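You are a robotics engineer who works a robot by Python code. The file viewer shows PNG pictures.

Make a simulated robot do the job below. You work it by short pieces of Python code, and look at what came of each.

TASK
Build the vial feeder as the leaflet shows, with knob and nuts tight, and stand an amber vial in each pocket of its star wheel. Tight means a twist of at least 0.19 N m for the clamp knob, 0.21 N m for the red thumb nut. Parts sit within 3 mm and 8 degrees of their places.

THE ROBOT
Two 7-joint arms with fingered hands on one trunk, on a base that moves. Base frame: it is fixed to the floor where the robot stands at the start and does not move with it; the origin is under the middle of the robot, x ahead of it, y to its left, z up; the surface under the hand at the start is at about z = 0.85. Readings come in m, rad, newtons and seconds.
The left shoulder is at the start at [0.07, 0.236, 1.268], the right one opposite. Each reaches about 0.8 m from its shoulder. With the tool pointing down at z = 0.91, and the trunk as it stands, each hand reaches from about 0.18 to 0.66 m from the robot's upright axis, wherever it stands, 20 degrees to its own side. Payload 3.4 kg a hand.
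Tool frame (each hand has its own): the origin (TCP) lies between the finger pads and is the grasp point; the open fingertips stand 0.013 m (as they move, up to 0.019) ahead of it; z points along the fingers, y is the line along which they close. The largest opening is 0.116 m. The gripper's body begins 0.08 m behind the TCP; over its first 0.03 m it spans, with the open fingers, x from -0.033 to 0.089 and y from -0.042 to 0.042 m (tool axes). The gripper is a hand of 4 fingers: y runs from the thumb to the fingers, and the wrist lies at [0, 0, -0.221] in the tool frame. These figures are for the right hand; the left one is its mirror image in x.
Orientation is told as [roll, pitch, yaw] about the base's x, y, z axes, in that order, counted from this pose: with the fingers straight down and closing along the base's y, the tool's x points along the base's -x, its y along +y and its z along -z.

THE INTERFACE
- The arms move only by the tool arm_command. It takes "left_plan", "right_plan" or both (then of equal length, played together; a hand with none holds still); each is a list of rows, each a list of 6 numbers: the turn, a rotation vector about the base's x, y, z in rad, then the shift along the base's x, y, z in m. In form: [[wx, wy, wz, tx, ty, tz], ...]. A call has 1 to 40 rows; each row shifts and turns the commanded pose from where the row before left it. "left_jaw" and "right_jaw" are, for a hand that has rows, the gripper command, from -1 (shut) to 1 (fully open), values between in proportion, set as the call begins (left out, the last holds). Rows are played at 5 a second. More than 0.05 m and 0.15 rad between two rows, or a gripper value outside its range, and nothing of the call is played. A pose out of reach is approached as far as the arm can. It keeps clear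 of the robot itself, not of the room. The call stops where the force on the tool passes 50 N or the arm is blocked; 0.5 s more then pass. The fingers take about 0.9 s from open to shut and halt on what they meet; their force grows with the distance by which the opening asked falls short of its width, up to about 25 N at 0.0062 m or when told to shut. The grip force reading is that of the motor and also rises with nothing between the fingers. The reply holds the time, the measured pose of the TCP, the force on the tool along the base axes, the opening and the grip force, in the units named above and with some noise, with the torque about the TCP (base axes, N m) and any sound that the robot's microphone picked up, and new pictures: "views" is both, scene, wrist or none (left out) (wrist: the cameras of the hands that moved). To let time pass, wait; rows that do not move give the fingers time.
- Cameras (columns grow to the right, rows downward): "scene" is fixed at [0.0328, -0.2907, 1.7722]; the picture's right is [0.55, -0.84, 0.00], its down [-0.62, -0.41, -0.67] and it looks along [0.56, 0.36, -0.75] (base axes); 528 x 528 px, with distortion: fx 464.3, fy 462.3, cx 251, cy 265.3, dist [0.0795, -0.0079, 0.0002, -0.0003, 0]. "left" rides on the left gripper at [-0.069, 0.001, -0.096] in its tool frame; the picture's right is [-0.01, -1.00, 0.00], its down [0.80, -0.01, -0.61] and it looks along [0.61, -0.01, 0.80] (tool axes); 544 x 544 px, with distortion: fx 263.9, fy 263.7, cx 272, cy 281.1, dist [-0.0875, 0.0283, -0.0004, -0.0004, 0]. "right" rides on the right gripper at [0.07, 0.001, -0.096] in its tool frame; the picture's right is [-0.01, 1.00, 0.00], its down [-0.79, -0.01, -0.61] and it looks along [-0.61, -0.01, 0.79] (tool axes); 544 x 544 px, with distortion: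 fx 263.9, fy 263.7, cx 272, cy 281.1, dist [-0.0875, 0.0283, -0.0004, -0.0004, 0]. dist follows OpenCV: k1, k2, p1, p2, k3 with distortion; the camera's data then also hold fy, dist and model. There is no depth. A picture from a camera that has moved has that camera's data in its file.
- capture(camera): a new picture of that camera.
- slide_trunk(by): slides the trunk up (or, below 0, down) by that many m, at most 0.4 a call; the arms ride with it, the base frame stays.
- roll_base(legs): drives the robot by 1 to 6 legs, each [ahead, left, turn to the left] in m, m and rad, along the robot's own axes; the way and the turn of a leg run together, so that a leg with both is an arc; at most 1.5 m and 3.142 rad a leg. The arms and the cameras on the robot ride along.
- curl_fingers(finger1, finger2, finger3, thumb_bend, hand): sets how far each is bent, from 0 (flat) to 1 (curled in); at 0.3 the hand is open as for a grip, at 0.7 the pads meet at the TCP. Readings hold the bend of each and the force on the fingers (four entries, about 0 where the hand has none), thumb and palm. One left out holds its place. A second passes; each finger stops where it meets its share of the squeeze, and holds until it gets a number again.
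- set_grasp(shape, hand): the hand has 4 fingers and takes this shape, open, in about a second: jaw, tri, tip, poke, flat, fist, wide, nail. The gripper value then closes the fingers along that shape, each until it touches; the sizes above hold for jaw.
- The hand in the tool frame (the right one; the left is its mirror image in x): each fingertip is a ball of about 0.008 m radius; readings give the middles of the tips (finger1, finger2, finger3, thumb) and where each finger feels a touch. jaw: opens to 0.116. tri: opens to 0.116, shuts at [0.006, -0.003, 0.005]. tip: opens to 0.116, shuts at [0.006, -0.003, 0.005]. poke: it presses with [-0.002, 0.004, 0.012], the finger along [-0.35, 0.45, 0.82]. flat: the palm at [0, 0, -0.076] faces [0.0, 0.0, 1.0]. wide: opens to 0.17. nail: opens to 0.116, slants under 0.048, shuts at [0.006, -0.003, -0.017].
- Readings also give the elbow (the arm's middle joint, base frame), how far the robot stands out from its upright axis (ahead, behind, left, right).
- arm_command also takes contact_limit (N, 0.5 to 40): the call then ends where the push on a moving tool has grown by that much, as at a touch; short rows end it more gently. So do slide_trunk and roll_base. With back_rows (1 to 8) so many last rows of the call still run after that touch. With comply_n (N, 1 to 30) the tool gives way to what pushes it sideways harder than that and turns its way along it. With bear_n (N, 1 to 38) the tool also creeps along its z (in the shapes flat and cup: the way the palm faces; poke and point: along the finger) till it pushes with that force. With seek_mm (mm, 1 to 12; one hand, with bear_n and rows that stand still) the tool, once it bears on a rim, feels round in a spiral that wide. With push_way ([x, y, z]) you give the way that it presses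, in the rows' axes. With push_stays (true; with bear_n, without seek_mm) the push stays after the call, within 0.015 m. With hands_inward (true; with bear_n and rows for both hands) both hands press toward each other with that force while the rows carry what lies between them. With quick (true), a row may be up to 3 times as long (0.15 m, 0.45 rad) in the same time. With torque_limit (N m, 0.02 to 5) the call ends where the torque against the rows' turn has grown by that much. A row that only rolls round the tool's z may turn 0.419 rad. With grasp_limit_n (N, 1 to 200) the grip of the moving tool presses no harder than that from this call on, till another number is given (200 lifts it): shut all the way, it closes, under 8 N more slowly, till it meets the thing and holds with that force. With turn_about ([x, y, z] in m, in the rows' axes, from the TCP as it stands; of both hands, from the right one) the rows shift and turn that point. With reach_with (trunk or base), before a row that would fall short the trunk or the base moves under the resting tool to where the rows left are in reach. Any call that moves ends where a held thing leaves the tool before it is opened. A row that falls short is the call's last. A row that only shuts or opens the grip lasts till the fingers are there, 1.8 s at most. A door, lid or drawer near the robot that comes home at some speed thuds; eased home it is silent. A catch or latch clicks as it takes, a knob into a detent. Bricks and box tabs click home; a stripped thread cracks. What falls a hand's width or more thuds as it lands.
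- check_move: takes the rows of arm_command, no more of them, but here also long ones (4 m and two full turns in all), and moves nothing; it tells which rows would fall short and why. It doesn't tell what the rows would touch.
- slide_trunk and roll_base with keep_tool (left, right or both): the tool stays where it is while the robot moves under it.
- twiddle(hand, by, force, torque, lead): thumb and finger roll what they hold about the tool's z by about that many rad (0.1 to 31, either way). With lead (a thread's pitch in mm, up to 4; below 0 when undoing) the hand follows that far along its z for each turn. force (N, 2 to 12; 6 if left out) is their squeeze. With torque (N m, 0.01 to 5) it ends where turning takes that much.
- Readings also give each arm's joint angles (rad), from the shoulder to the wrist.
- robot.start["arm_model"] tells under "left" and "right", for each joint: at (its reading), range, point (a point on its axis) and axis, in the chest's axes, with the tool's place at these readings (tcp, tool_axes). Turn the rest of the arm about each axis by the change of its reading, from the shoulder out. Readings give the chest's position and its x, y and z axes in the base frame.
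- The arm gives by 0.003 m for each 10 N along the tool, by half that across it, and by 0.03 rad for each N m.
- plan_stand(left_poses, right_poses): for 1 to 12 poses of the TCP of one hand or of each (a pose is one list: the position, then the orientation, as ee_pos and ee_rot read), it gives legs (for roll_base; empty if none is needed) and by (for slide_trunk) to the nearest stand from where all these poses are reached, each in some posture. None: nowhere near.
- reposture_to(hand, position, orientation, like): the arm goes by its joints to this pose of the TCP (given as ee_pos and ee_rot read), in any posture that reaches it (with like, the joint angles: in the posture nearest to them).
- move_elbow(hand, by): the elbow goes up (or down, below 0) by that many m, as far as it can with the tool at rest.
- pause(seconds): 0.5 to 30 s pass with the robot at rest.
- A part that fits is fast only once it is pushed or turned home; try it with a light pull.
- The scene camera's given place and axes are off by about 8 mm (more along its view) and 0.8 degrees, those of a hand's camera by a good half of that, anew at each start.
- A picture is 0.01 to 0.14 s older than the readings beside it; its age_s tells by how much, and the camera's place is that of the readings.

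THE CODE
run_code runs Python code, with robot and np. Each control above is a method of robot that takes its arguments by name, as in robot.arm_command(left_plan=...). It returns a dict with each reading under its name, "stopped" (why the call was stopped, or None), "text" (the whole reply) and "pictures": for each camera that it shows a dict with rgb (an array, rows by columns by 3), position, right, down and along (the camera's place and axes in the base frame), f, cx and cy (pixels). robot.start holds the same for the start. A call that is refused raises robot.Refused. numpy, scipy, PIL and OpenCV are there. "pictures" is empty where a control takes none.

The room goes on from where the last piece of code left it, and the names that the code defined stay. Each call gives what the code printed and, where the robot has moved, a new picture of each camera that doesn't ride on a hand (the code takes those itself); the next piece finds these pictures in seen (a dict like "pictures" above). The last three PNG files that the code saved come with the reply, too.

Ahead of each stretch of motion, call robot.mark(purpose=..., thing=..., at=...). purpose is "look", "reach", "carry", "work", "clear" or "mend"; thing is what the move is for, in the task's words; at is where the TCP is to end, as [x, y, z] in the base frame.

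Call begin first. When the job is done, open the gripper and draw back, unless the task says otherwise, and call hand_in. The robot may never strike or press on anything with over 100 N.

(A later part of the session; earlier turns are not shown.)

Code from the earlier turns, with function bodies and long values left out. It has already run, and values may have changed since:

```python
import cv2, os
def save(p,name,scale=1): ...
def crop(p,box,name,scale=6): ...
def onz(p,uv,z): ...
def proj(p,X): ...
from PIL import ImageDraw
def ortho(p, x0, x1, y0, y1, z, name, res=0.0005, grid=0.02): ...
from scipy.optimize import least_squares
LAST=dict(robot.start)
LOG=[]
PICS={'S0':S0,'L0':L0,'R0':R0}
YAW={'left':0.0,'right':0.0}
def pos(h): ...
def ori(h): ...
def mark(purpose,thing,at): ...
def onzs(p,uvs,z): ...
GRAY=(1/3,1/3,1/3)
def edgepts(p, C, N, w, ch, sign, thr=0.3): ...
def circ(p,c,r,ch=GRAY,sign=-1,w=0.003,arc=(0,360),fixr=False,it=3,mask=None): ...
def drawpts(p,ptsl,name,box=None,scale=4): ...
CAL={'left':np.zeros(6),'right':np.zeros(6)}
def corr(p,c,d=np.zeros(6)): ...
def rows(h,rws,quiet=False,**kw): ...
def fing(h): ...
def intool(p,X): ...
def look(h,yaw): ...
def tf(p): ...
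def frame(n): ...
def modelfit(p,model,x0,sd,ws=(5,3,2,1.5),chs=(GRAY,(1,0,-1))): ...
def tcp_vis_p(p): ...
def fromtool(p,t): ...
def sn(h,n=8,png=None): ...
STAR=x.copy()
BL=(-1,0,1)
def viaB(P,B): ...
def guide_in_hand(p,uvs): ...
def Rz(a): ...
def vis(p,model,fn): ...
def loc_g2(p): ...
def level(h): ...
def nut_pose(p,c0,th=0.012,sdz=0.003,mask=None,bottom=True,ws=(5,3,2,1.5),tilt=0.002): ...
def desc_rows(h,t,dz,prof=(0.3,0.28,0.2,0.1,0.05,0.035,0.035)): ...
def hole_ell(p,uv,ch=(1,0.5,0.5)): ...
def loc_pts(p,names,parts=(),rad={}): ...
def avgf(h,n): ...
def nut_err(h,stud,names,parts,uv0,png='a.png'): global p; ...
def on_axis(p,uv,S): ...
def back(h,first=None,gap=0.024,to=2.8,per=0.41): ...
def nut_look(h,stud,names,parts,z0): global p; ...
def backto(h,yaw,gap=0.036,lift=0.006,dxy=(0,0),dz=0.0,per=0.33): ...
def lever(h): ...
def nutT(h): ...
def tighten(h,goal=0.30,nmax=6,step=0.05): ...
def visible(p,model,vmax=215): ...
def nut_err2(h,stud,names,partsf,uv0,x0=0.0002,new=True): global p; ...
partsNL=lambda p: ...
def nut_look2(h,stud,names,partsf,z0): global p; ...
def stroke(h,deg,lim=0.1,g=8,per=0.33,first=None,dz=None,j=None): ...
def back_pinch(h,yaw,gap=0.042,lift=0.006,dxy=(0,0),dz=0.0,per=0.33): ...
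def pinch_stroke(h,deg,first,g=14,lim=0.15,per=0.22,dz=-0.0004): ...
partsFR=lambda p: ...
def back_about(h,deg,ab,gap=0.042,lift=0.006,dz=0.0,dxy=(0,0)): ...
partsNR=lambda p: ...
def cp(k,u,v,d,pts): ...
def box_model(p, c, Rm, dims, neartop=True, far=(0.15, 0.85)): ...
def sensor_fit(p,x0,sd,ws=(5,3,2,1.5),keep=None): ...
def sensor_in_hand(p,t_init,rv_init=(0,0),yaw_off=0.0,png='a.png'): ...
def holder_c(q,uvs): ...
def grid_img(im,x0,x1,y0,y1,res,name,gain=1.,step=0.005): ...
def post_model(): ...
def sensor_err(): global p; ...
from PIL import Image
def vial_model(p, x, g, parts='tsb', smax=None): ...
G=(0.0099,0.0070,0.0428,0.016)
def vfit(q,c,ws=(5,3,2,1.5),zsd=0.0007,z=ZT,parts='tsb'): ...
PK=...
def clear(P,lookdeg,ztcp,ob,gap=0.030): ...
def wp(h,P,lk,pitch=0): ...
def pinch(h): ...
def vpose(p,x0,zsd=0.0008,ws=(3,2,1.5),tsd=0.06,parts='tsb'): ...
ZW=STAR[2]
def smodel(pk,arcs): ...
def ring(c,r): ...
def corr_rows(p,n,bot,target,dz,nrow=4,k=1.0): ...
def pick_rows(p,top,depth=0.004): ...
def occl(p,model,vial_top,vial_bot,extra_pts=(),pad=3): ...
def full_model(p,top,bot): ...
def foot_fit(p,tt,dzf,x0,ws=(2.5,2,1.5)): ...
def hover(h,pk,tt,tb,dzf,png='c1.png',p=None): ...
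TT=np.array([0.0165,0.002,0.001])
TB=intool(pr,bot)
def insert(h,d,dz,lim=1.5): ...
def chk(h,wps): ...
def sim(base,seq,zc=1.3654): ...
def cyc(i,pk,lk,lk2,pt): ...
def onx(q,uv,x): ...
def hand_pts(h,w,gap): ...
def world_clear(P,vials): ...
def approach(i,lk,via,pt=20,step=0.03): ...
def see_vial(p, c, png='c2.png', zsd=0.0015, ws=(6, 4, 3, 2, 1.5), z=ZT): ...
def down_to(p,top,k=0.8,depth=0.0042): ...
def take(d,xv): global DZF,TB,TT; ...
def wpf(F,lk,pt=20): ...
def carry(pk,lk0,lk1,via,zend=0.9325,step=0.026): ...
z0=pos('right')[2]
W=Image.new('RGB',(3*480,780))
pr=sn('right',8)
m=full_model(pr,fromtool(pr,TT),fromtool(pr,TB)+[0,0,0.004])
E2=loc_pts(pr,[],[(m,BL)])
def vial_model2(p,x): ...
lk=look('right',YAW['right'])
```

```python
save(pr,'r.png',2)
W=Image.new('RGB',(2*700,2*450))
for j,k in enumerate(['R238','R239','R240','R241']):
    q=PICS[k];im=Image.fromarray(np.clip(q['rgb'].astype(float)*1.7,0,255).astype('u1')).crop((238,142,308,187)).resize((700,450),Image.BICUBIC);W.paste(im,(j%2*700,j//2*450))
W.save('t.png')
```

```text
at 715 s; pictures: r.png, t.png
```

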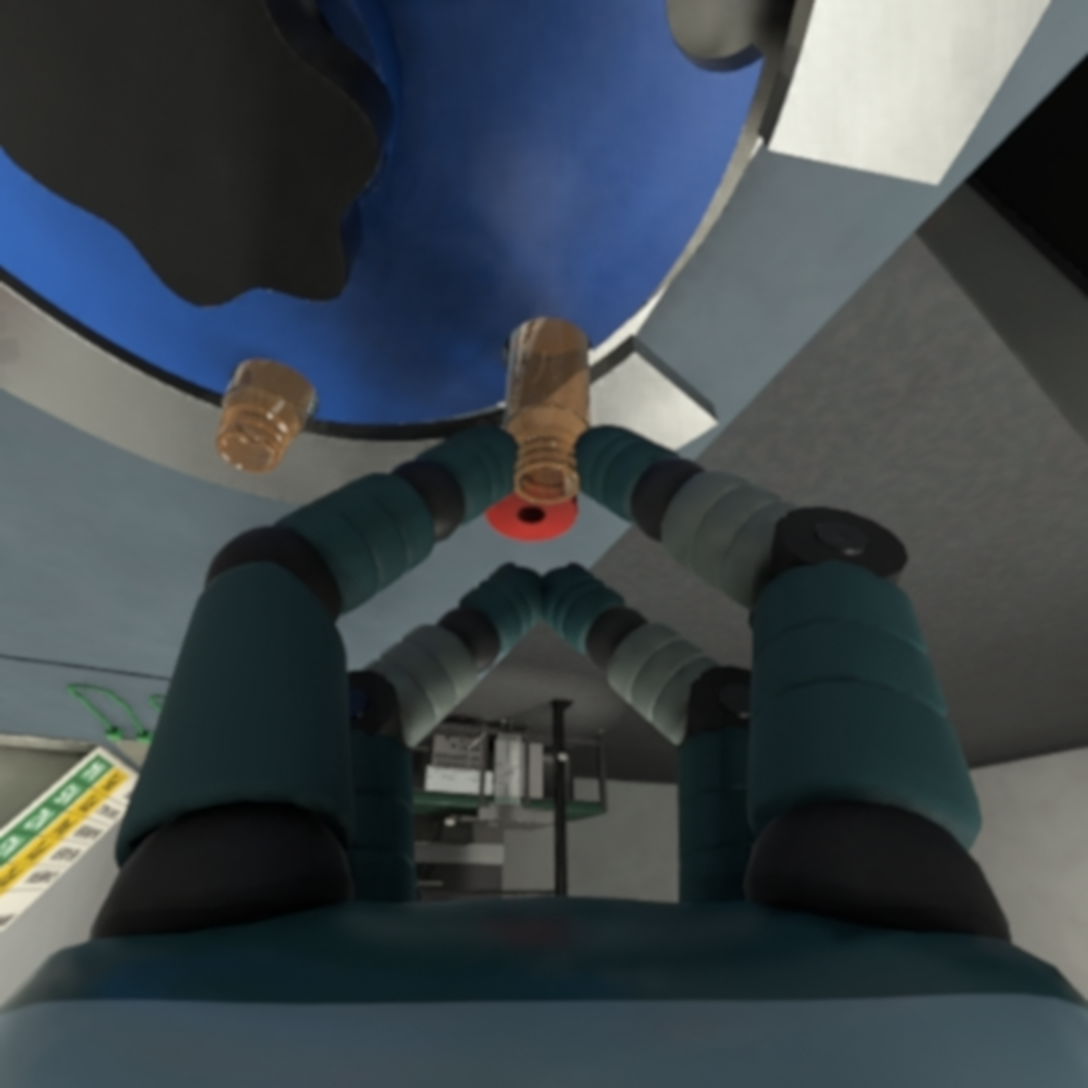

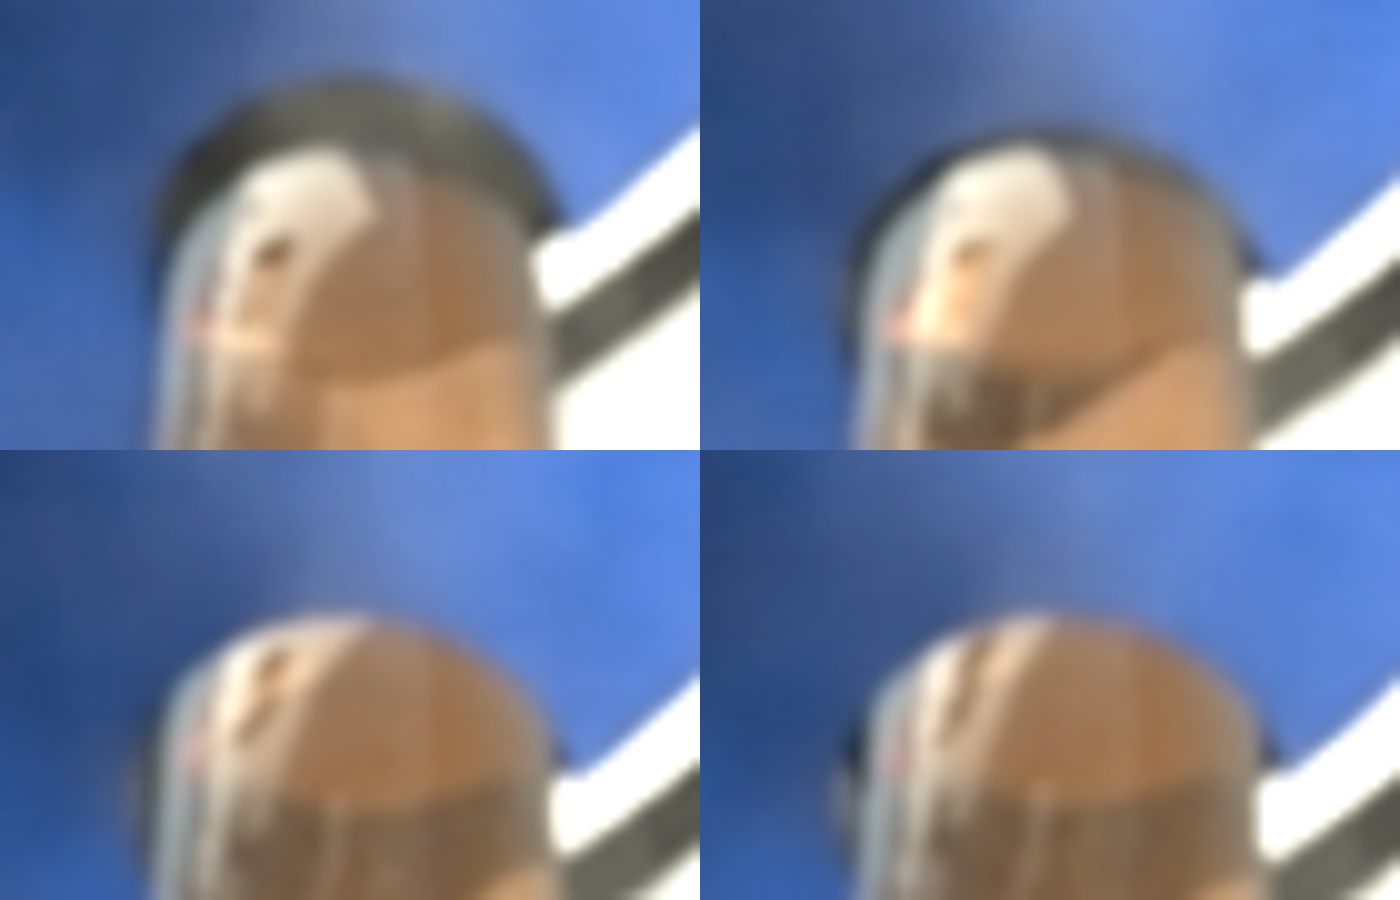

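```python
q0=PICS['R238']
feats={'guide corner NL in':(318,157),'guide corner NL out':(355,200),'guide NR in':(379,65),'guide NR out':(458,82),'knob tip':(118,135),'horn':(295,165),'pk208':(356,34),'vial88':(133,205)}
g0=cv2.cvtColor(q0['rgb'],cv2.COLOR_RGB2GRAY)
prev=g0;pts=np.array(list(feats.values()),'f4').reshape(-1,1,2)
zs={'knob tip':0.961,'vial88':0.947}
X=[onz(q0,uv,zs.get(k,0.9272)) for k,uv in feats.items()]
for k in ['R239','R240','R241']:
    q=corr(PICS[k],CAL['right']);q00=corr(q0,CAL['right']);q['position']=q['position']+(q0['position']-q00['position'])
    pred=proj(q,np.array(X));g=cv2.cvtColor(q['rgb'],cv2.COLOR_RGB2GRAY)
    nx,st,er=cv2.calcOpticalFlowPyrLK(g0,g,pts,pred.astype('f4').reshape(-1,1,2).copy(),winSize=(13,13),maxLevel=0,flags=cv2.OPTFLOW_USE_INITIAL_FLOW)
    print(k,{n:tuple(np.round(a-b,1)) for n,a,b in zip(feats,nx[:,0].astype(float),pred)})
print(np.round(X,4))
for r in LOG[-6:]: print(r.get('right_ee_pos'),r.get('right_joint angles'),r.get('chest position'),r.get('robot x, y, heading'),r.get('clock'))
```

```text
R239 {'guide corner NL in': (np.float64(-1.4), np.float64(-0.5)), 'guide corner NL out': (np.float64(-0.7), np.float64(-0.4)), 'guide NR in': (np.float64(-2.0), np.float64(0.2)), 'guide NR out': (np.float64(-2.3), np.float64(0.5)), 'knob tip': (np.float64(1.6), np.float64(0.1)), 'horn': (np.float64(0.1), np.float64(-0.8)), 'pk208': (np.float64(-0.4), np.float64(0.8)), 'vial88': (np.float64(0.3), np.float64(-0.5))}
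R240 {'guide corner NL in': (np.float64(-3.1), np.float64(-2.4)), 'guide corner NL out': (np.float64(-1.0), np.float64(-1.2)), 'guide NR in': (np.float64(-3.1), np.float64(-3.6)), 'guide NR out': (np.float64(-1.2), np.float64(-2.8)), 'knob tip': (np.float64(-4.2), np.float64(-2.1)), 'horn': (np.float64(0.3), np.float64(-3.6)), 'pk208': (np.float64(25.6), np.float64(-0.4)), 'vial88': (np.float64(-1.5), np.float64(-2.2))}
R241 {'guide corner NL in': (np.float64(-3.2), np.float64(-2.3)), 'guide corner NL out': (np.float64(-1.2), np.float64(-1.1)), 'guide NR in': (np.float64(-2.9), np.float64(-3.1)), 'guide NR out': (np.float64(-1.2), np.float64(-2.2)), 'knob tip': (np.float64(-4.1), np.float64(-2.5)), 'horn': (np.float64(1.0), np.float64(-4.3)), 'pk208': (np.float64(21.9), np.float64(4.6)), 'vial88': (np.float64(-1.3), np.float64(-2.7))}
[[0.4958 0.1862 0.9272]
 [0.4622 0.2018 0.9272]
 [0.4935 0.1431 0.9272]
 [0.4602 0.135  0.9272]
 [0.5763 0.1858 0.961 ]
 [0.5044 0.1945 0.9272]
 [0.5072 0.1389 0.9272]
 [0.5769 0.2319 0.947 ]]
[0.506, 0.026, 0.9025] [0.653, 0.857, -1.536, 2.087, -2.541, 0.981, 1.871] [0.1937, 0.1043, 1.3648] [0.191, 0.1035, 0.007] 705.2
[0.507, 0.0259, 0.9004] [0.651, 0.855, -1.536, 2.082, -2.543, 0.977, 1.869] [0.1938, 0.1043, 1.3648] [0.191, 0.1035, 0.007] 706.9
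[0.5076, 0.2142, 0.9812] [0.984, 0.206, -1.557, 1.703, -2.0, 1.222, 1.094] [0.1931, 0.1049, 1.3655] [0.191, 0.1035, 0.007] 711.1
[0.5081, 0.2155, 0.9766] [0.979, 0.204, -1.56, 1.693, -2.004, 1.216, 1.087] [0.1931, 0.105, 1.3655] [0.191, 0.1035, 0.007] 712.0
[0.5078, 0.2156, 0.9711] [0.97, 0.199, -1.567, 1.679, -2.011, 1.206, 1.084] [0.1935, 0.1047, 1.3654] [0.191, 0.1035, 0.007] 713.5
[0.5089, 0.2155, 0.9693] [0.969, 0.199, -1.569, 1.677, -2.012, 1.204, 1.082] [0.1932, 0.1048, 1.3654] [0.191, 0.1035, 0.007] 714.6
at 715 s; pictures: none, as the robot has not moved
```

```python
from scipy.ndimage import map_coordinates, gaussian_filter
def edge_set(q0,boxes_out):
    g=gaussian_filter(np.log(q0['rgb'].astype(float)+15),(1,1,0));gy,gx=np.gradient(g,axis=(0,1));mag=np.sqrt((gx**2+gy**2).sum(2))
    vv,uu=np.nonzero(mag>0.06);k=(vv<235)&(vv>4)&(uu>4)&(uu<520)
    uv=np.c_[uu,vv][k].astype(float);X=onzs(q0,uv,ZW);R=np.linalg.norm(X[:,:2]-STAR[:2],axis=1)
    k=(R>0.055)&(R<0.125)
    for b in boxes_out: k&=~((uv[:,0]>b[0])&(uv[:,0]<b[2])&(uv[:,1]>b[1])&(uv[:,1]<b[3]))
    return X[k],uv[k]
def sampv(img,uv): return np.stack([map_coordinates(img[:,:,c],[uv[:,1],uv[:,0]],order=1,mode='nearest') for c in range(3)],1)
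def align_to(q,q0,X,uv0):
    d=np.zeros(6)
    for sg in (3,2,1):
        I0=gaussian_filter(np.log(q0['rgb'].astype(float)+15),(sg,sg,0));I=gaussian_filter(np.log(q['rgb'].astype(float)+15),(sg,sg,0));ref=sampv(I0,uv0)
        def f(d):
            r=sampv(I,proj(corr(q,CAL['right'],d),X))-ref;r-=np.median(r,0);return np.r_[r.ravel()/0.1/np.sqrt(len(r)/200),d/([0.003]*3+[0.002]*3)]
        d=least_squares(f,d,x_scale=1e-3,loss='soft_l1',diff_step=None).x
    qq=corr(q,CAL['right'],d);return qq,d
X,uv0=edge_set(q0,[(245,140,302,260),(110,155,175,235),(180,205,380,260),(0,0,30,200),(0,0,215,140),(468,60,544,260)])
for k in ['R238','R239','R240','R241']:
    qq,d=align_to(PICS[k],q0,X,uv0);print(k,np.round(d*1000,2),tcp_vis_p(qq)[0]);PICS[k].update(qq)
pr=PICS['R241'];drawpts(pr,[proj(pr,X[::4]),proj(pr,ring([*PK[148],ZW],0.011))],'c1.png',(100,0,500,270),3)
```

```text
R238 [-0.15  0.02  0.29 -0.02  0.04 -0.03] [0.509  0.2155 0.9807]
R239 [ 0.71 -0.25  1.24 -1.54  6.3   2.18] [0.5092 0.215  0.9772]
R240 [-2.15  1.08  0.33 -2.78 -3.41  1.62] [0.5072 0.2162 0.9701]
R241 [-1.84  0.87  0.12 -0.31 -2.29  4.26] [0.507  0.2162 0.969 ]
at 715 s; pictures: c1.png
```

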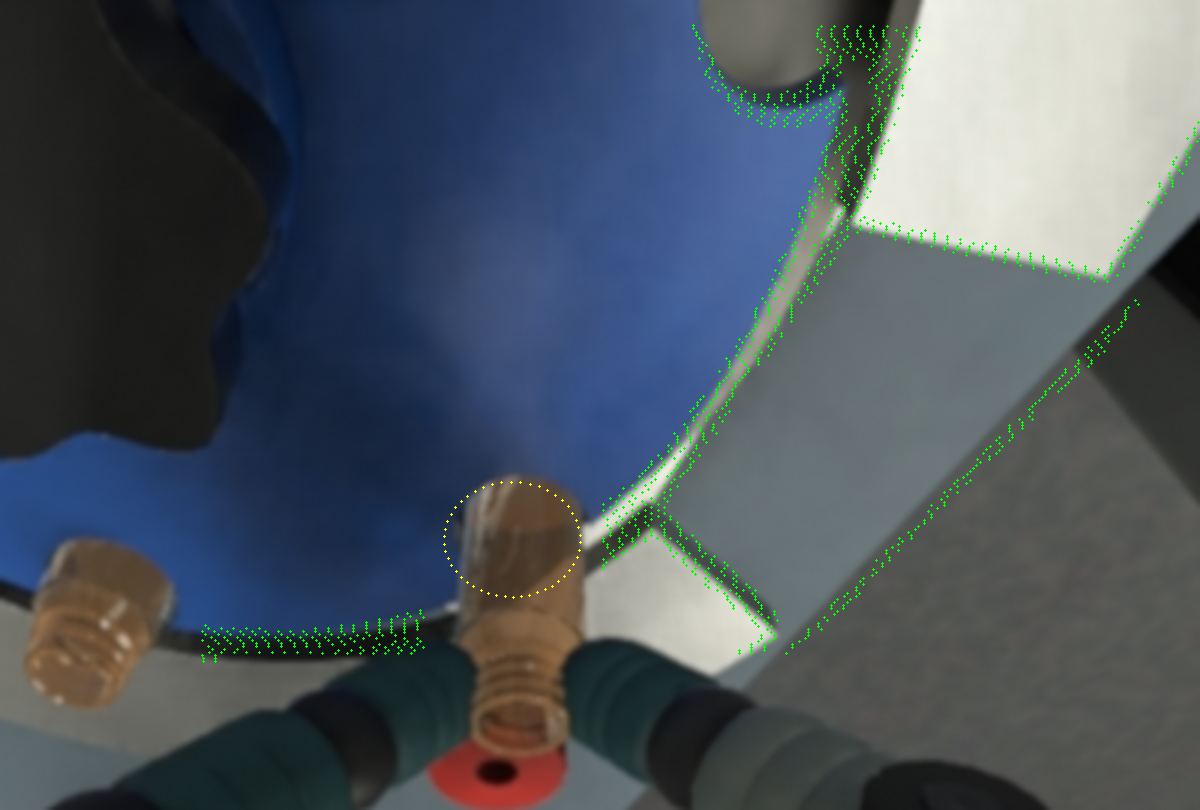

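```python
def segm(a,b,n,side,z=ZW):
    a=np.r_[a,z];b=np.r_[b,z];t=(b-a)/np.linalg.norm(b-a);e=side*np.array([-t[1],t[0],0]);return [a+(b-a)*u for u in np.linspace(0.15,0.85,n)],[e]*n
q0=PICS['R238']
W=Image.new('RGB',(1400,1000))
for j,k in enumerate(['R238','R239','R240','R241']):
    q=corr(PICS[k],CAL['right']);q00=corr(q0,CAL['right']);q['position']=q['position']+(q0['position']-q00['position'])
    im=ortho(q,0.45,0.60,0.115,0.255,ZW,None,res=0.0002)
    im=Image.fromarray(np.clip(im.astype(float)*1.3,0,255).astype('u1')).crop((0,230,700,730));D=ImageDraw.Draw(im,'RGBA')
    for a in [148,208]:
        c=((0.255-PK[a][1])/0.0002,(0.60-PK[a][0])/0.0002-230);D.ellipse([c[0]-55,c[1]-55,c[0]+55,c[1]+55],outline=(0,255,0,160))
    for X_ in [(0.4958,0.1862),(0.4622,0.2018),(0.4935,0.1431),(0.4602,0.135)]:
        c=((0.255-X_[1])/0.0002,(0.60-X_[0])/0.0002-230);D.line([c[0]-12,c[1],c[0]+12,c[1]],fill=(255,0,0,255));D.line([c[0],c[1]-12,c[0],c[1]+12],fill=(255,0,0,255))
    W.paste(im,(j%2*700,j//2*500))
W.save('t.png')
```

```text
at 715 s; pictures: t.png
```

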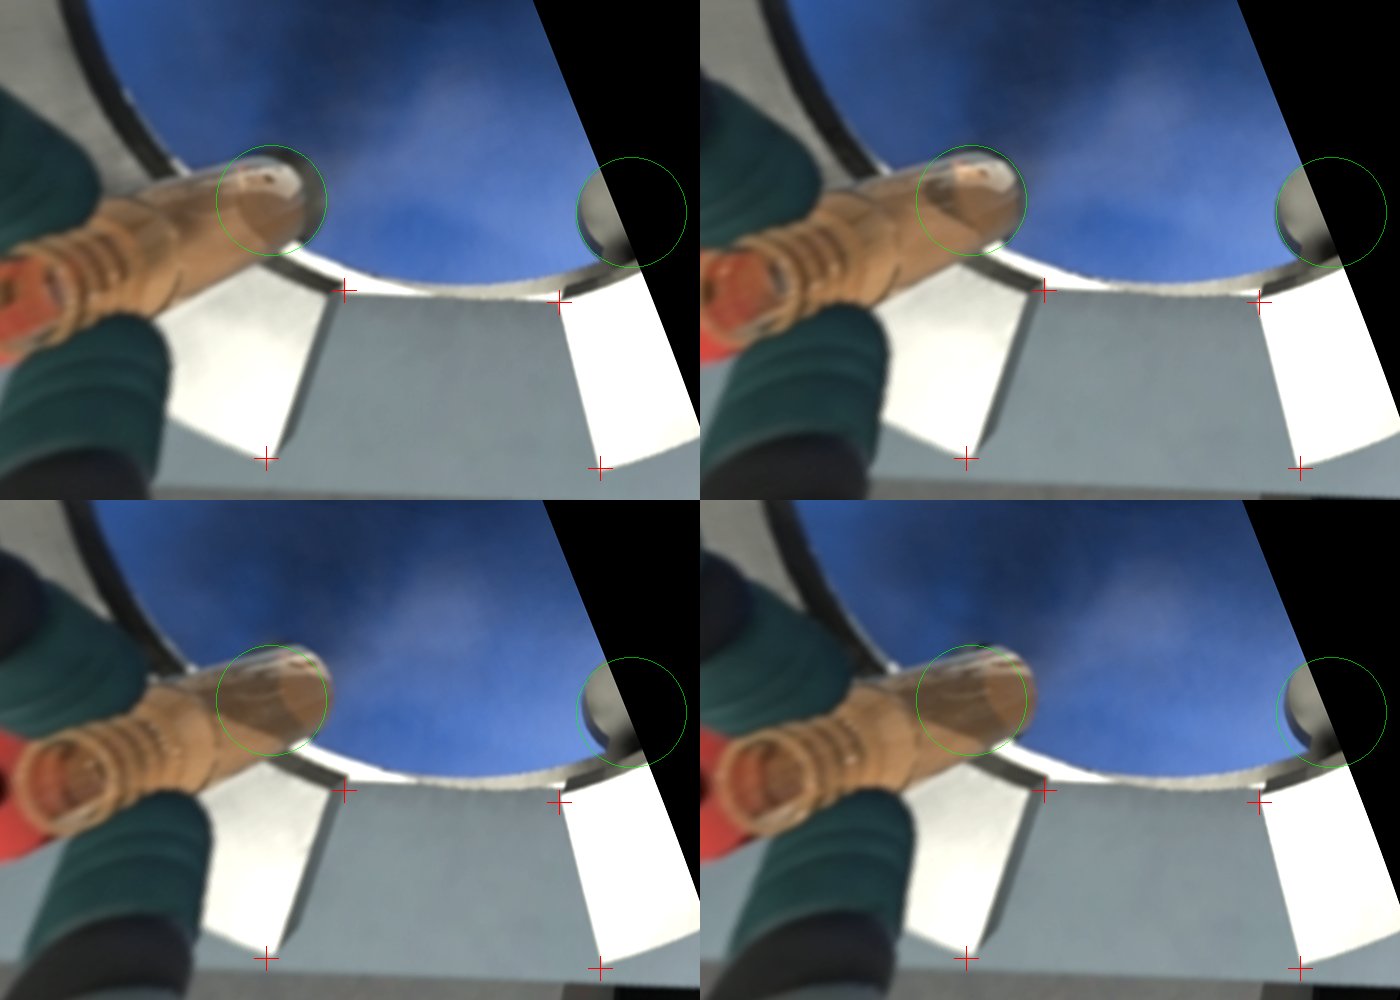

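```python
mark('mend','amber vial',pos('right')+[0,0,0.012])
r=rows('right',[[0,0,0.004],[0,0,0.005],[0,0,0.003],[0,0,0]]);fing('right')
pr=sn('right',10,'r.png');crop(pr,(200,120,350,265),'c1.png',6)
```

```text
right pos [0.5066, 0.216, 0.9816] rot [ -0.17 -20.17 112.01] F [-0.3, 0.2, 0.7] T [0.03, 0.0, 0.05] gap 0.006 grip 4.4 q [0.984, 0.201, -1.555, 1.703, -2.002, 1.227, 1.1] stopped None t 715.6
  > right joints allow a turn about the tool's z of: [2.269, -4.189]
  > stops so far: 1, the hardest at 54 N
right tips [[0.0193, 0.0122, 0.0045], [-0.0186, 0.0049, 0.0036], [-0.0186, -0.0067, 0.0039], [0.0178, -0.011, 0.0038]] f [4.3, 0.0, 0.1, 0.1, 4.3, 0.0]
R242 tcp by cam [0.5076 0.2152 0.9822] [ -0.26 -20.01 112.03] reading [0.5066 0.216  0.9816]
at 716 s; pictures: scene, r.png, c1.png
```

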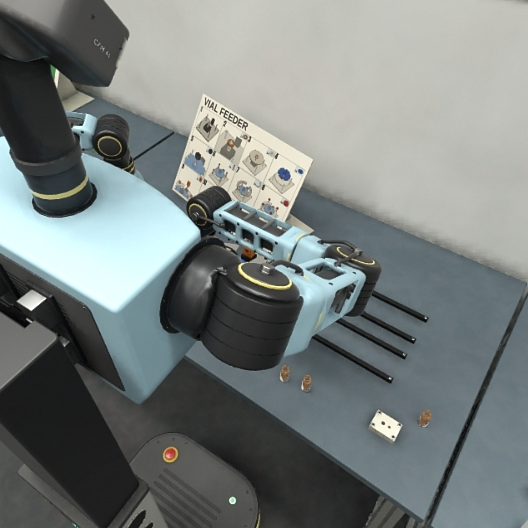

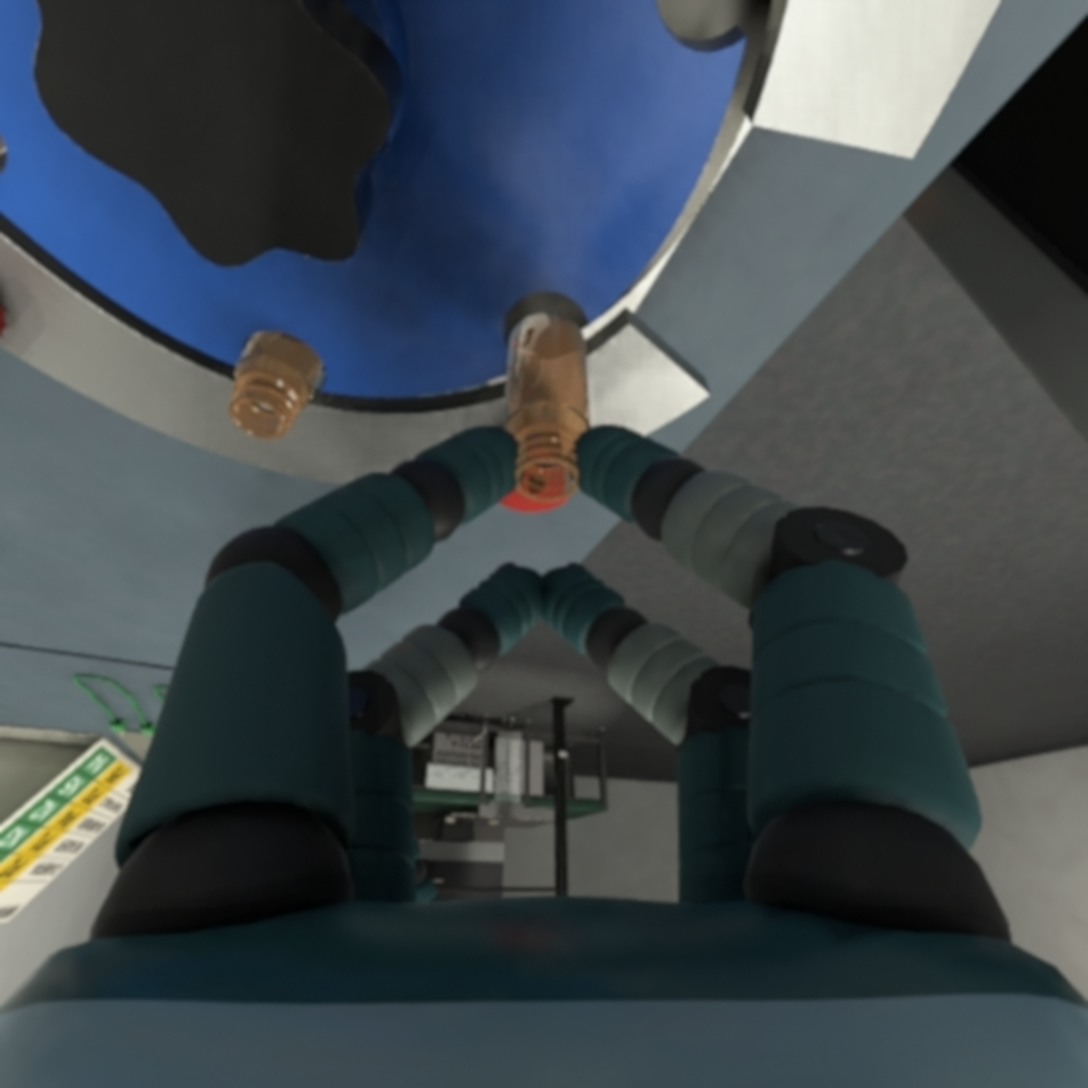

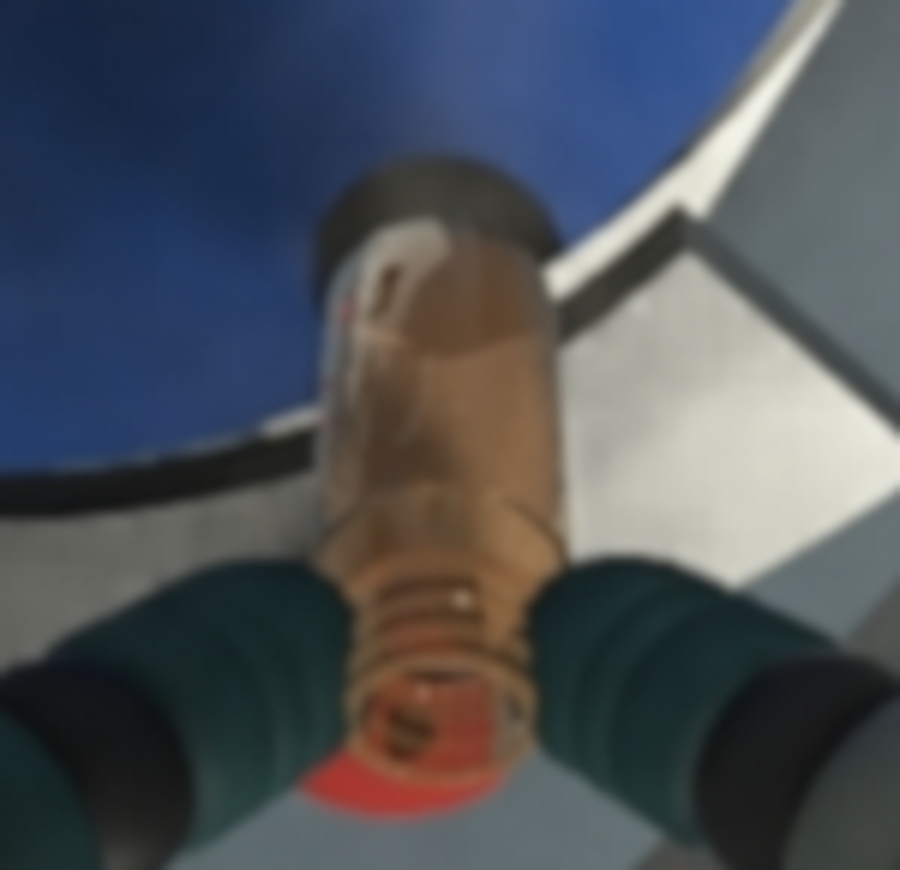

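```python
def radial(q,angs,r0,w,ch,sign,z=ZW):
    a=np.radians(angs);N=np.c_[np.cos(a),np.sin(a),0*a];E,ok=edgepts(q,np.r_[STAR[:2],z]+r0*N,N,w,ch,sign)
    return np.round(np.linalg.norm(E[:,:2]-STAR[:2],axis=1)*1000,1)
for k in ['L221','L225','L227']:
    angs=np.arange(22,158,8);print(k,dict(zip(angs.tolist(),radial(PICS[k],angs,0.084,0.002,GRAY,1).tolist())))
angs=np.arange(200,340,8);print('R233',dict(zip(angs.tolist(),radial(PICS['R233'],angs,0.0835,0.002,GRAY,1).tolist())))
im=ortho(PICS['L221'],0.485,0.545,0.17,0.23,ZW,None,res=0.0001);im2=ortho(PICS['L221'],0.61,0.67,0.165,0.225,ZW,None,res=0.0001)
W=Image.new('RGB',(1200,600))
for j,(I,a,x1,y1) in enumerate([(im,148,0.545,0.23),(im2,28,0.67,0.225)]):
    I=Image.fromarray(np.clip(I.astype(float)*1.4,0,255).astype('u1'));D=ImageDraw.Draw(I,'RGBA');c=((y1-PK[a][1])/0.0001,(x1-PK[a][0])/0.0001)
    D.ellipse([c[0]-100,c[1]-100,c[0]+100,c[1]+100],outline=(0,255,0,200));W.paste(I,(j*600,0))
W.save('t.png')
```

```text
L221 {22: 83.3, 30: 83.5, 38: 83.4, 46: 83.6, 54: 83.8, 62: 83.9, 70: 84.1, 78: 84.0, 86: 85.6, 94: 83.4, 102: 83.4, 110: 84.5, 118: 84.5, 126: 84.6, 134: 84.6, 142: 84.7, 150: 84.6}
L225 {22: 83.2, 30: 83.5, 38: 83.5, 46: 83.7, 54: 83.8, 62: 83.9, 70: 84.0, 78: 84.3, 86: 85.3, 94: 85.2, 102: 84.2, 110: 84.5, 118: 84.5, 126: 84.5, 134: 84.6, 142: 84.6, 150: 84.6}
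L227 {22: 83.4, 30: 83.5, 38: 83.6, 46: 83.8, 54: 83.9, 62: 84.0, 70: 82.3, 78: 84.4, 86: 83.2, 94: 83.7, 102: 85.3, 110: 84.6, 118: 84.7, 126: 84.7, 134: 84.6, 142: 84.8, 150: 84.7}
R233 {200: 83.4, 208: 83.2, 216: 83.3, 224: 83.1, 232: 83.0, 240: 83.0, 248: 82.9, 256: 82.9, 264: 82.9, 272: 83.0, 280: 83.0, 288: 83.2, 296: 83.3, 304: 83.3, 312: 83.4, 320: 83.4, 328: 83.3, 336: 83.3}
at 716 s; pictures: t.png
```

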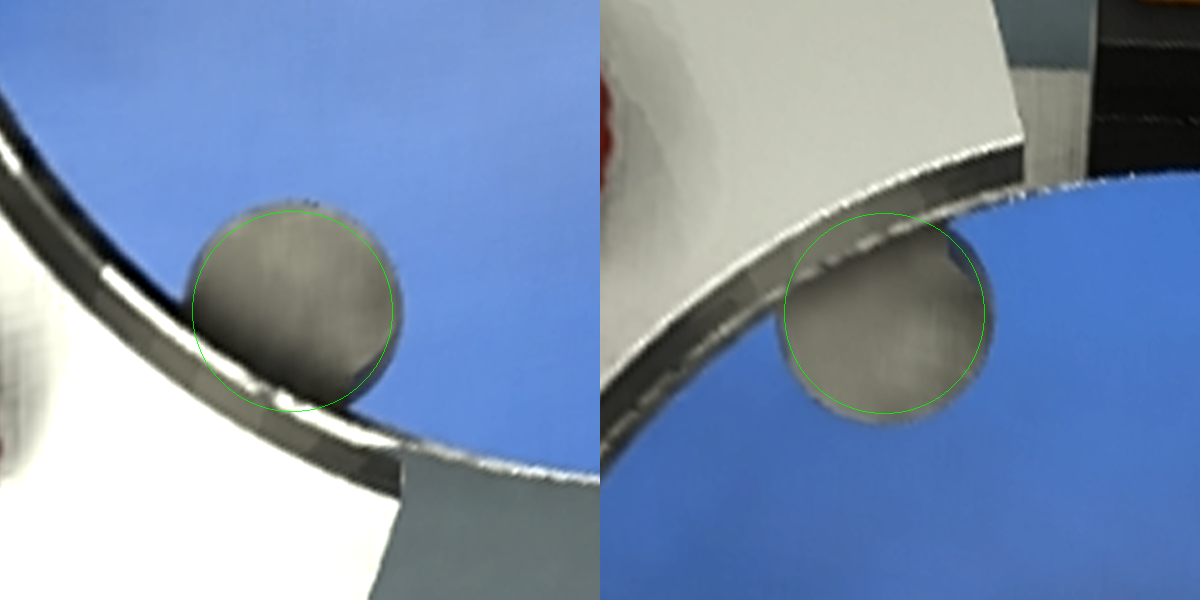

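```python
Xg,uvg=edge_set(q0,[(245,140,302,260),(110,155,175,235),(180,205,380,260),(0,0,30,200),(0,0,215,140),(468,60,544,260)])
Rg=np.linalg.norm(Xg[:,:2]-STAR[:2],axis=1);ang=np.degrees(np.arctan2(Xg[:,1]-STAR[1],Xg[:,0]-STAR[0]))%360
k=(Rg>0.075)&(Xg[:,0]>0.459)&~((ang>196)&(Rg<0.081))&~((Xg[:,0]<0.47)&(ang>165)&(ang<190))
qq,d=align_to(pr,q0,Xg[k],uvg[k]);print(np.round(d*1000,2),tcp_vis_p(qq)[0]);pr.update(qq)
for a,arc in [(148,(235,360)),(208,(30,120))]:
    c=circ(pr,[*PK[a],ZW],0.0109,ch=BL,sign=1,w=0.003,arc=arc,fixr=True);cc=c['c'][:2]-STAR[:2];print(a,c['c'],c['res'],np.degrees(np.arctan2(cc[1],cc[0]))%360,np.linalg.norm(cc))
    if a==148: c148=c
drawpts(pr,[proj(pr,Xg[k][::5]),c148['E'],c['E']],'c1.png',(100,0,500,270),3)
# top of placed vial 1 from several sides
W=Image.new('RGB',(4*330,330));obs=[]
for j,kk in enumerate(['R228','R230','R238','R242']):
    q=PICS[kk];uv=proj(q,[*PK[88],0.945])[0];u,v=np.round(uv).astype(int)
    drawpts(q,[proj(q,ring([*PK[88],0.9484],0.007)),proj(q,ring([*PK[88],0.946],0.007))[::2]],'t.png',(u-27,v-27,u+28,v+28),6);W.paste(Image.open('t.png'),(j*330,0))
W.save('t.png')
```

```text
[ 0.36  0.8  -1.19 -1.08  2.2  -1.4 ] [0.5079 0.216  0.981 ]
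148 [0.5137 0.1998 0.9271] 4.1630955469248825e-05 148.8520162160851 0.07171311026908192
208 [0.5122 0.1277 0.9271] 2.6248673581856508e-05 209.10609151491838 0.07189864449940923
at 716 s; pictures: c1.png, t.png
```

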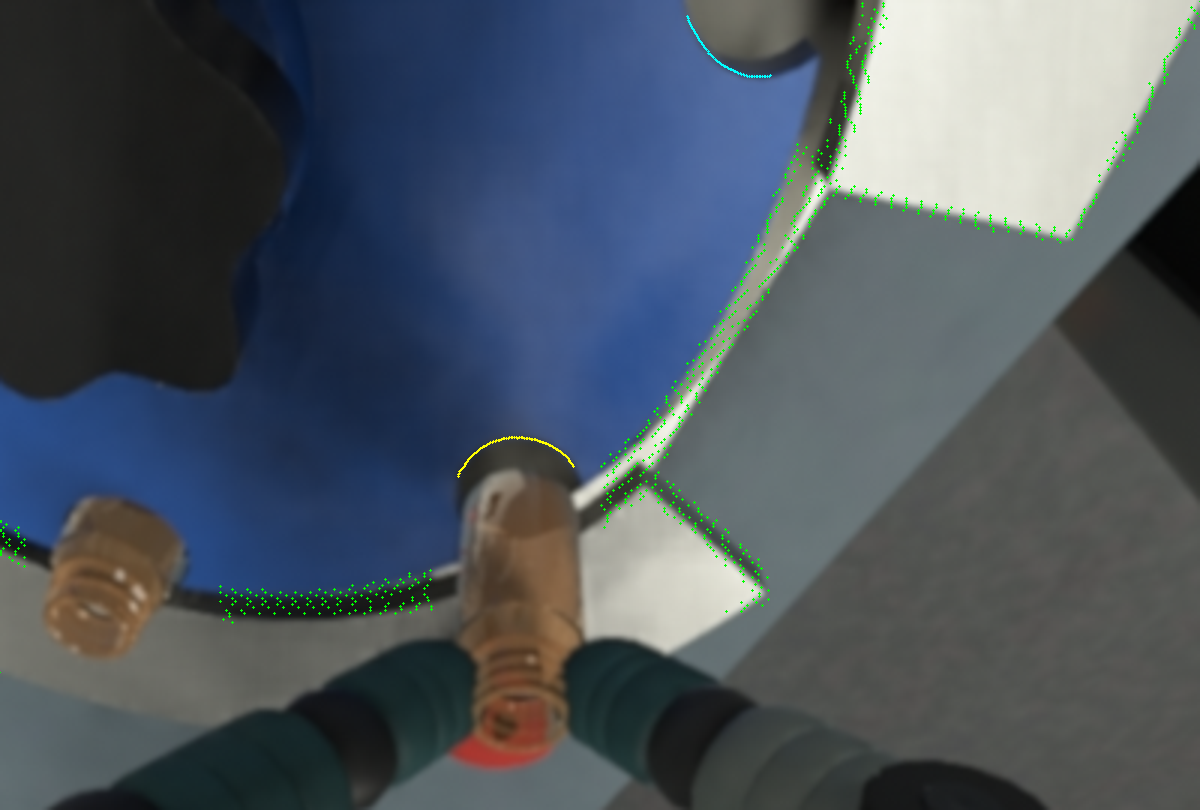

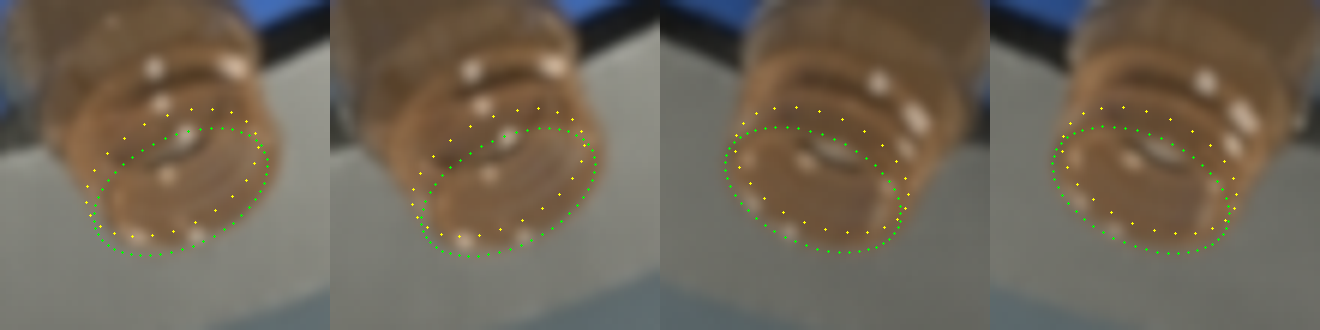

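```python
def set_wheel(a):
    STAR[3]=np.radians(a)
    for k in range(6): PK[(88+60*k)%360]=STAR[:2]+STAR[4]*np.array([np.cos(STAR[3]+np.radians(60*k)),np.sin(STAR[3]+np.radians(60*k))])
set_wheel(88.95)
DZF=0.0474;TT=np.array([0.0172,0.0005,-0.0011]);TB=np.array([0.0323,0.0012,0.039])
pr,x,n,bot=hover('right',148,TT,TB,DZF,p=pr)
cp=circ(pr,[*PK[148],ZW],0.0109,ch=BL,sign=1,w=0.002,arc=(225,365),fixr=True)['c'];print('pocket',cp,PK[148],'err',cp[:2]-bot[:2],'look',look('right',YAW['right']))
```

```text
locate2 [-0.24  0.84 -1.36 -0.26  0.54 -0.67] n 52 res 0.06 [] tcp [0.5073 0.2161 0.9808]
top [0.5138 0.2008 0.9762] tilt [1.509  0.2388] res 0.23 tool bot [0.0315 0.001  0.039 ] | foot [0.5126 0.2007 0.9334] err [ 0.0006 -0.0008]
pocket [0.5132 0.1998 0.9271] [0.5133 0.1998] err [ 0.0006 -0.0009] look [-0.3748  0.9271  0.    ]
at 716 s; pictures: c1.png
```

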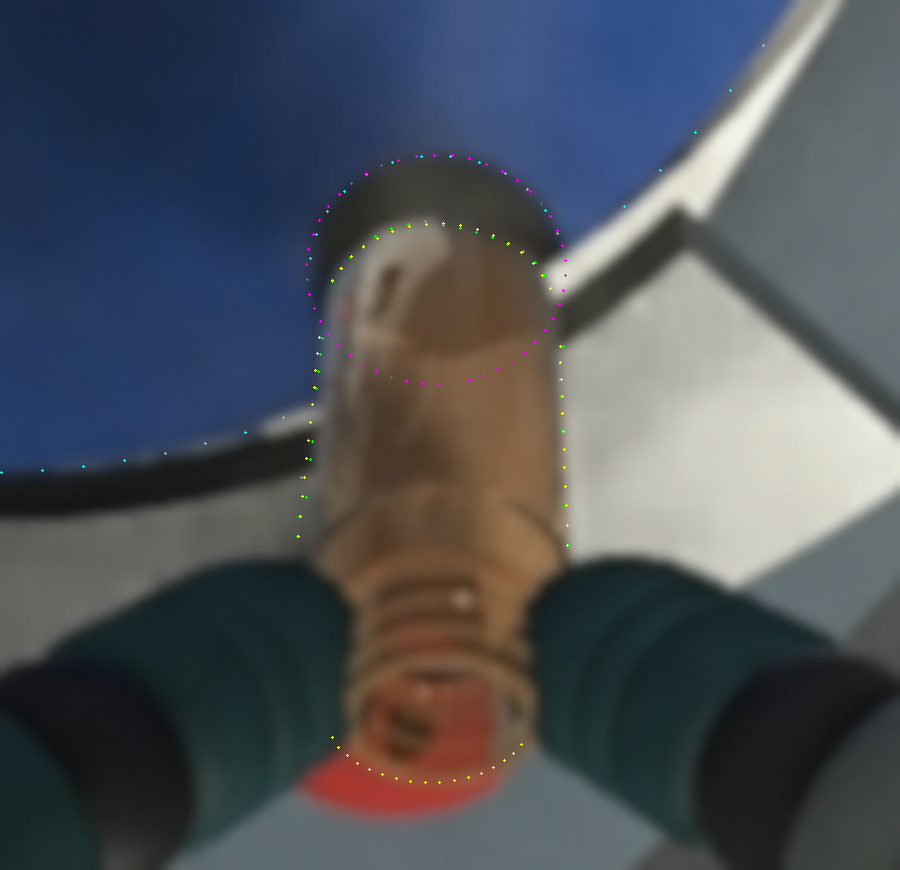

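```python
TB=intool(pr,bot)
mark('mend','amber vial',pos('right')+[0,0,-0.0055])
r=rows('right',[[0.0002,-0.0002,-0.003],[0,0,-0.0025]]);fing('right')
def mouth(pk):
    p=sn('right',8);lkd=YAW['right']
    m=full_model(p,fromtool(p,TT),fromtool(p,TB));E2=loc_pts(p,[],[(m,BL)]);F=fromtool(p,TB);e=PK[pk]-F[:2];l=look('right',lkd)[:2]
    print('foot',F,'err',e,'foot beyond centre along look %.4f'%(-e@l),'right of centre %.4f'%(-e@p['right'][:2]))
    x=np.r_[fromtool(p,TT),0,0];n=x[:3]-F;n/=np.linalg.norm(n);x=np.r_[F+G[2]*n,n[:2]/n[2]]
    drawpts(p,[proj(p,vial_model(p,x,G)[0]),E2[0],proj(p,ring([*PK[pk],ZW],0.011))],'c1.png',(222,135,326,260),8);return p,e
pr,e=mouth(148)
```

```text
right pos [0.5086, 0.217, 0.9769] rot [ -0.17 -20.17 112.01] F [0.2, -0.3, 0.1] T [0.0, -0.03, 0.01] gap 0.006 grip 5.0 q [0.977, 0.201, -1.56, 1.689, -2.005, 1.215, 1.087] stopped None t 716.6
  > right joints allow a turn about the tool's z of: [2.443, -4.189]
  > stops so far: 1, the hardest at 54 N
right tips [[0.0193, 0.0122, 0.0045], [-0.0186, 0.0049, 0.0036], [-0.0186, -0.0067, 0.0039], [0.0178, -0.011, 0.0038]] f [4.3, 0.0, 0.1, 0.0, 4.1, 0.0]
R243 tcp by cam [0.5097 0.216  0.9756] [ -0.17 -20.15 112.01] reading [0.5086 0.217  0.9769]
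locate2 [-1.02 -0.08  0.45 -0.19  0.12 -0.33] n 46 res 0.06 [] tcp [0.5087 0.216  0.9761]
foot [0.5139 0.2006 0.9286] err [-0.0006 -0.0008] foot beyond centre along look 0.0005 right of centre -0.0009
at 717 s; pictures: scene, c1.png
```

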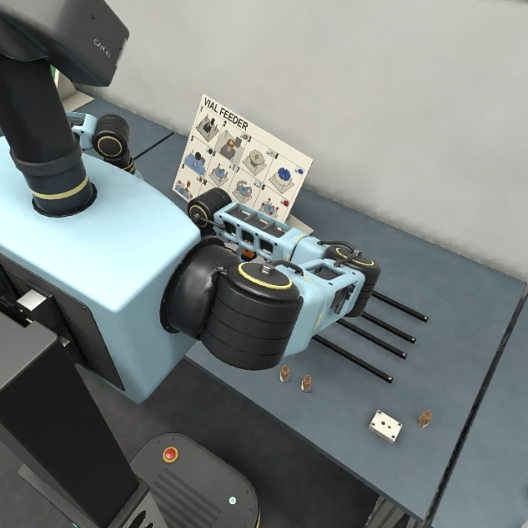

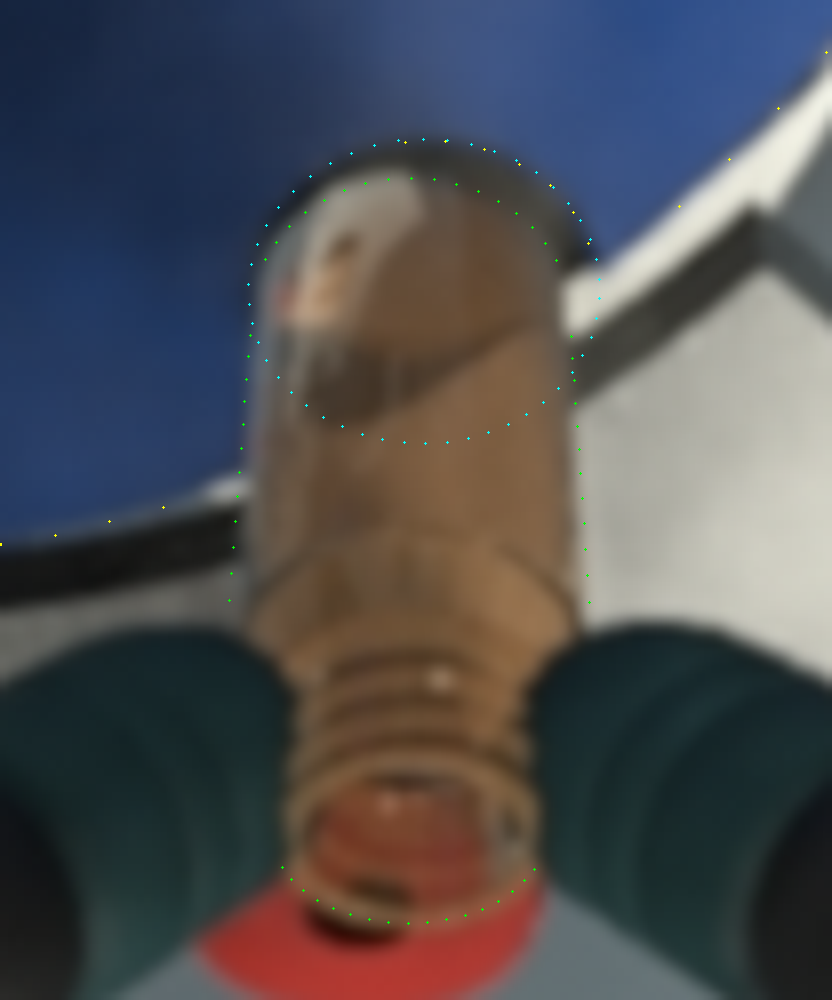

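```python
mark('mend','amber vial',pos('right')+[-0.0012,0.0004,-0.001])
r=rows('right',[[-0.0012,0.0004,-0.0003],[0,0,-0.0005]])
TB=TB+ori('right').T@(-0.0006*look('right',YAW['right']))
pr,e=mouth(148)
```

```text
right pos [0.5086, 0.2155, 0.9757] rot [ -0.17 -20.17 112.01] F [0.2, -0.4, -0.1] T [0.03, -0.01, 0.0] gap 0.006 grip 4.6 q [0.976, 0.201, -1.562, 1.689, -2.007, 1.215, 1.089] stopped None t 717.1
  > right joints allow a turn about the tool's z of: [2.443, -4.189]
  > stops so far: 1, the hardest at 54 N
R244 tcp by cam [0.5081 0.2158 0.9766] [ -0.32 -20.17 112.12] reading [0.5086 0.2155 0.9757]
locate2 [-0.37  0.12 -1.09 -0.56  0.48 -1.45] n 47 res 0.10 [] tcp [0.5079 0.2159 0.9754]
foot [0.5134 0.2001 0.928 ] err [-0.0001 -0.0002] foot beyond centre along look 0.0002 right of centre -0.0002
at 717 s; pictures: scene, c1.png
```

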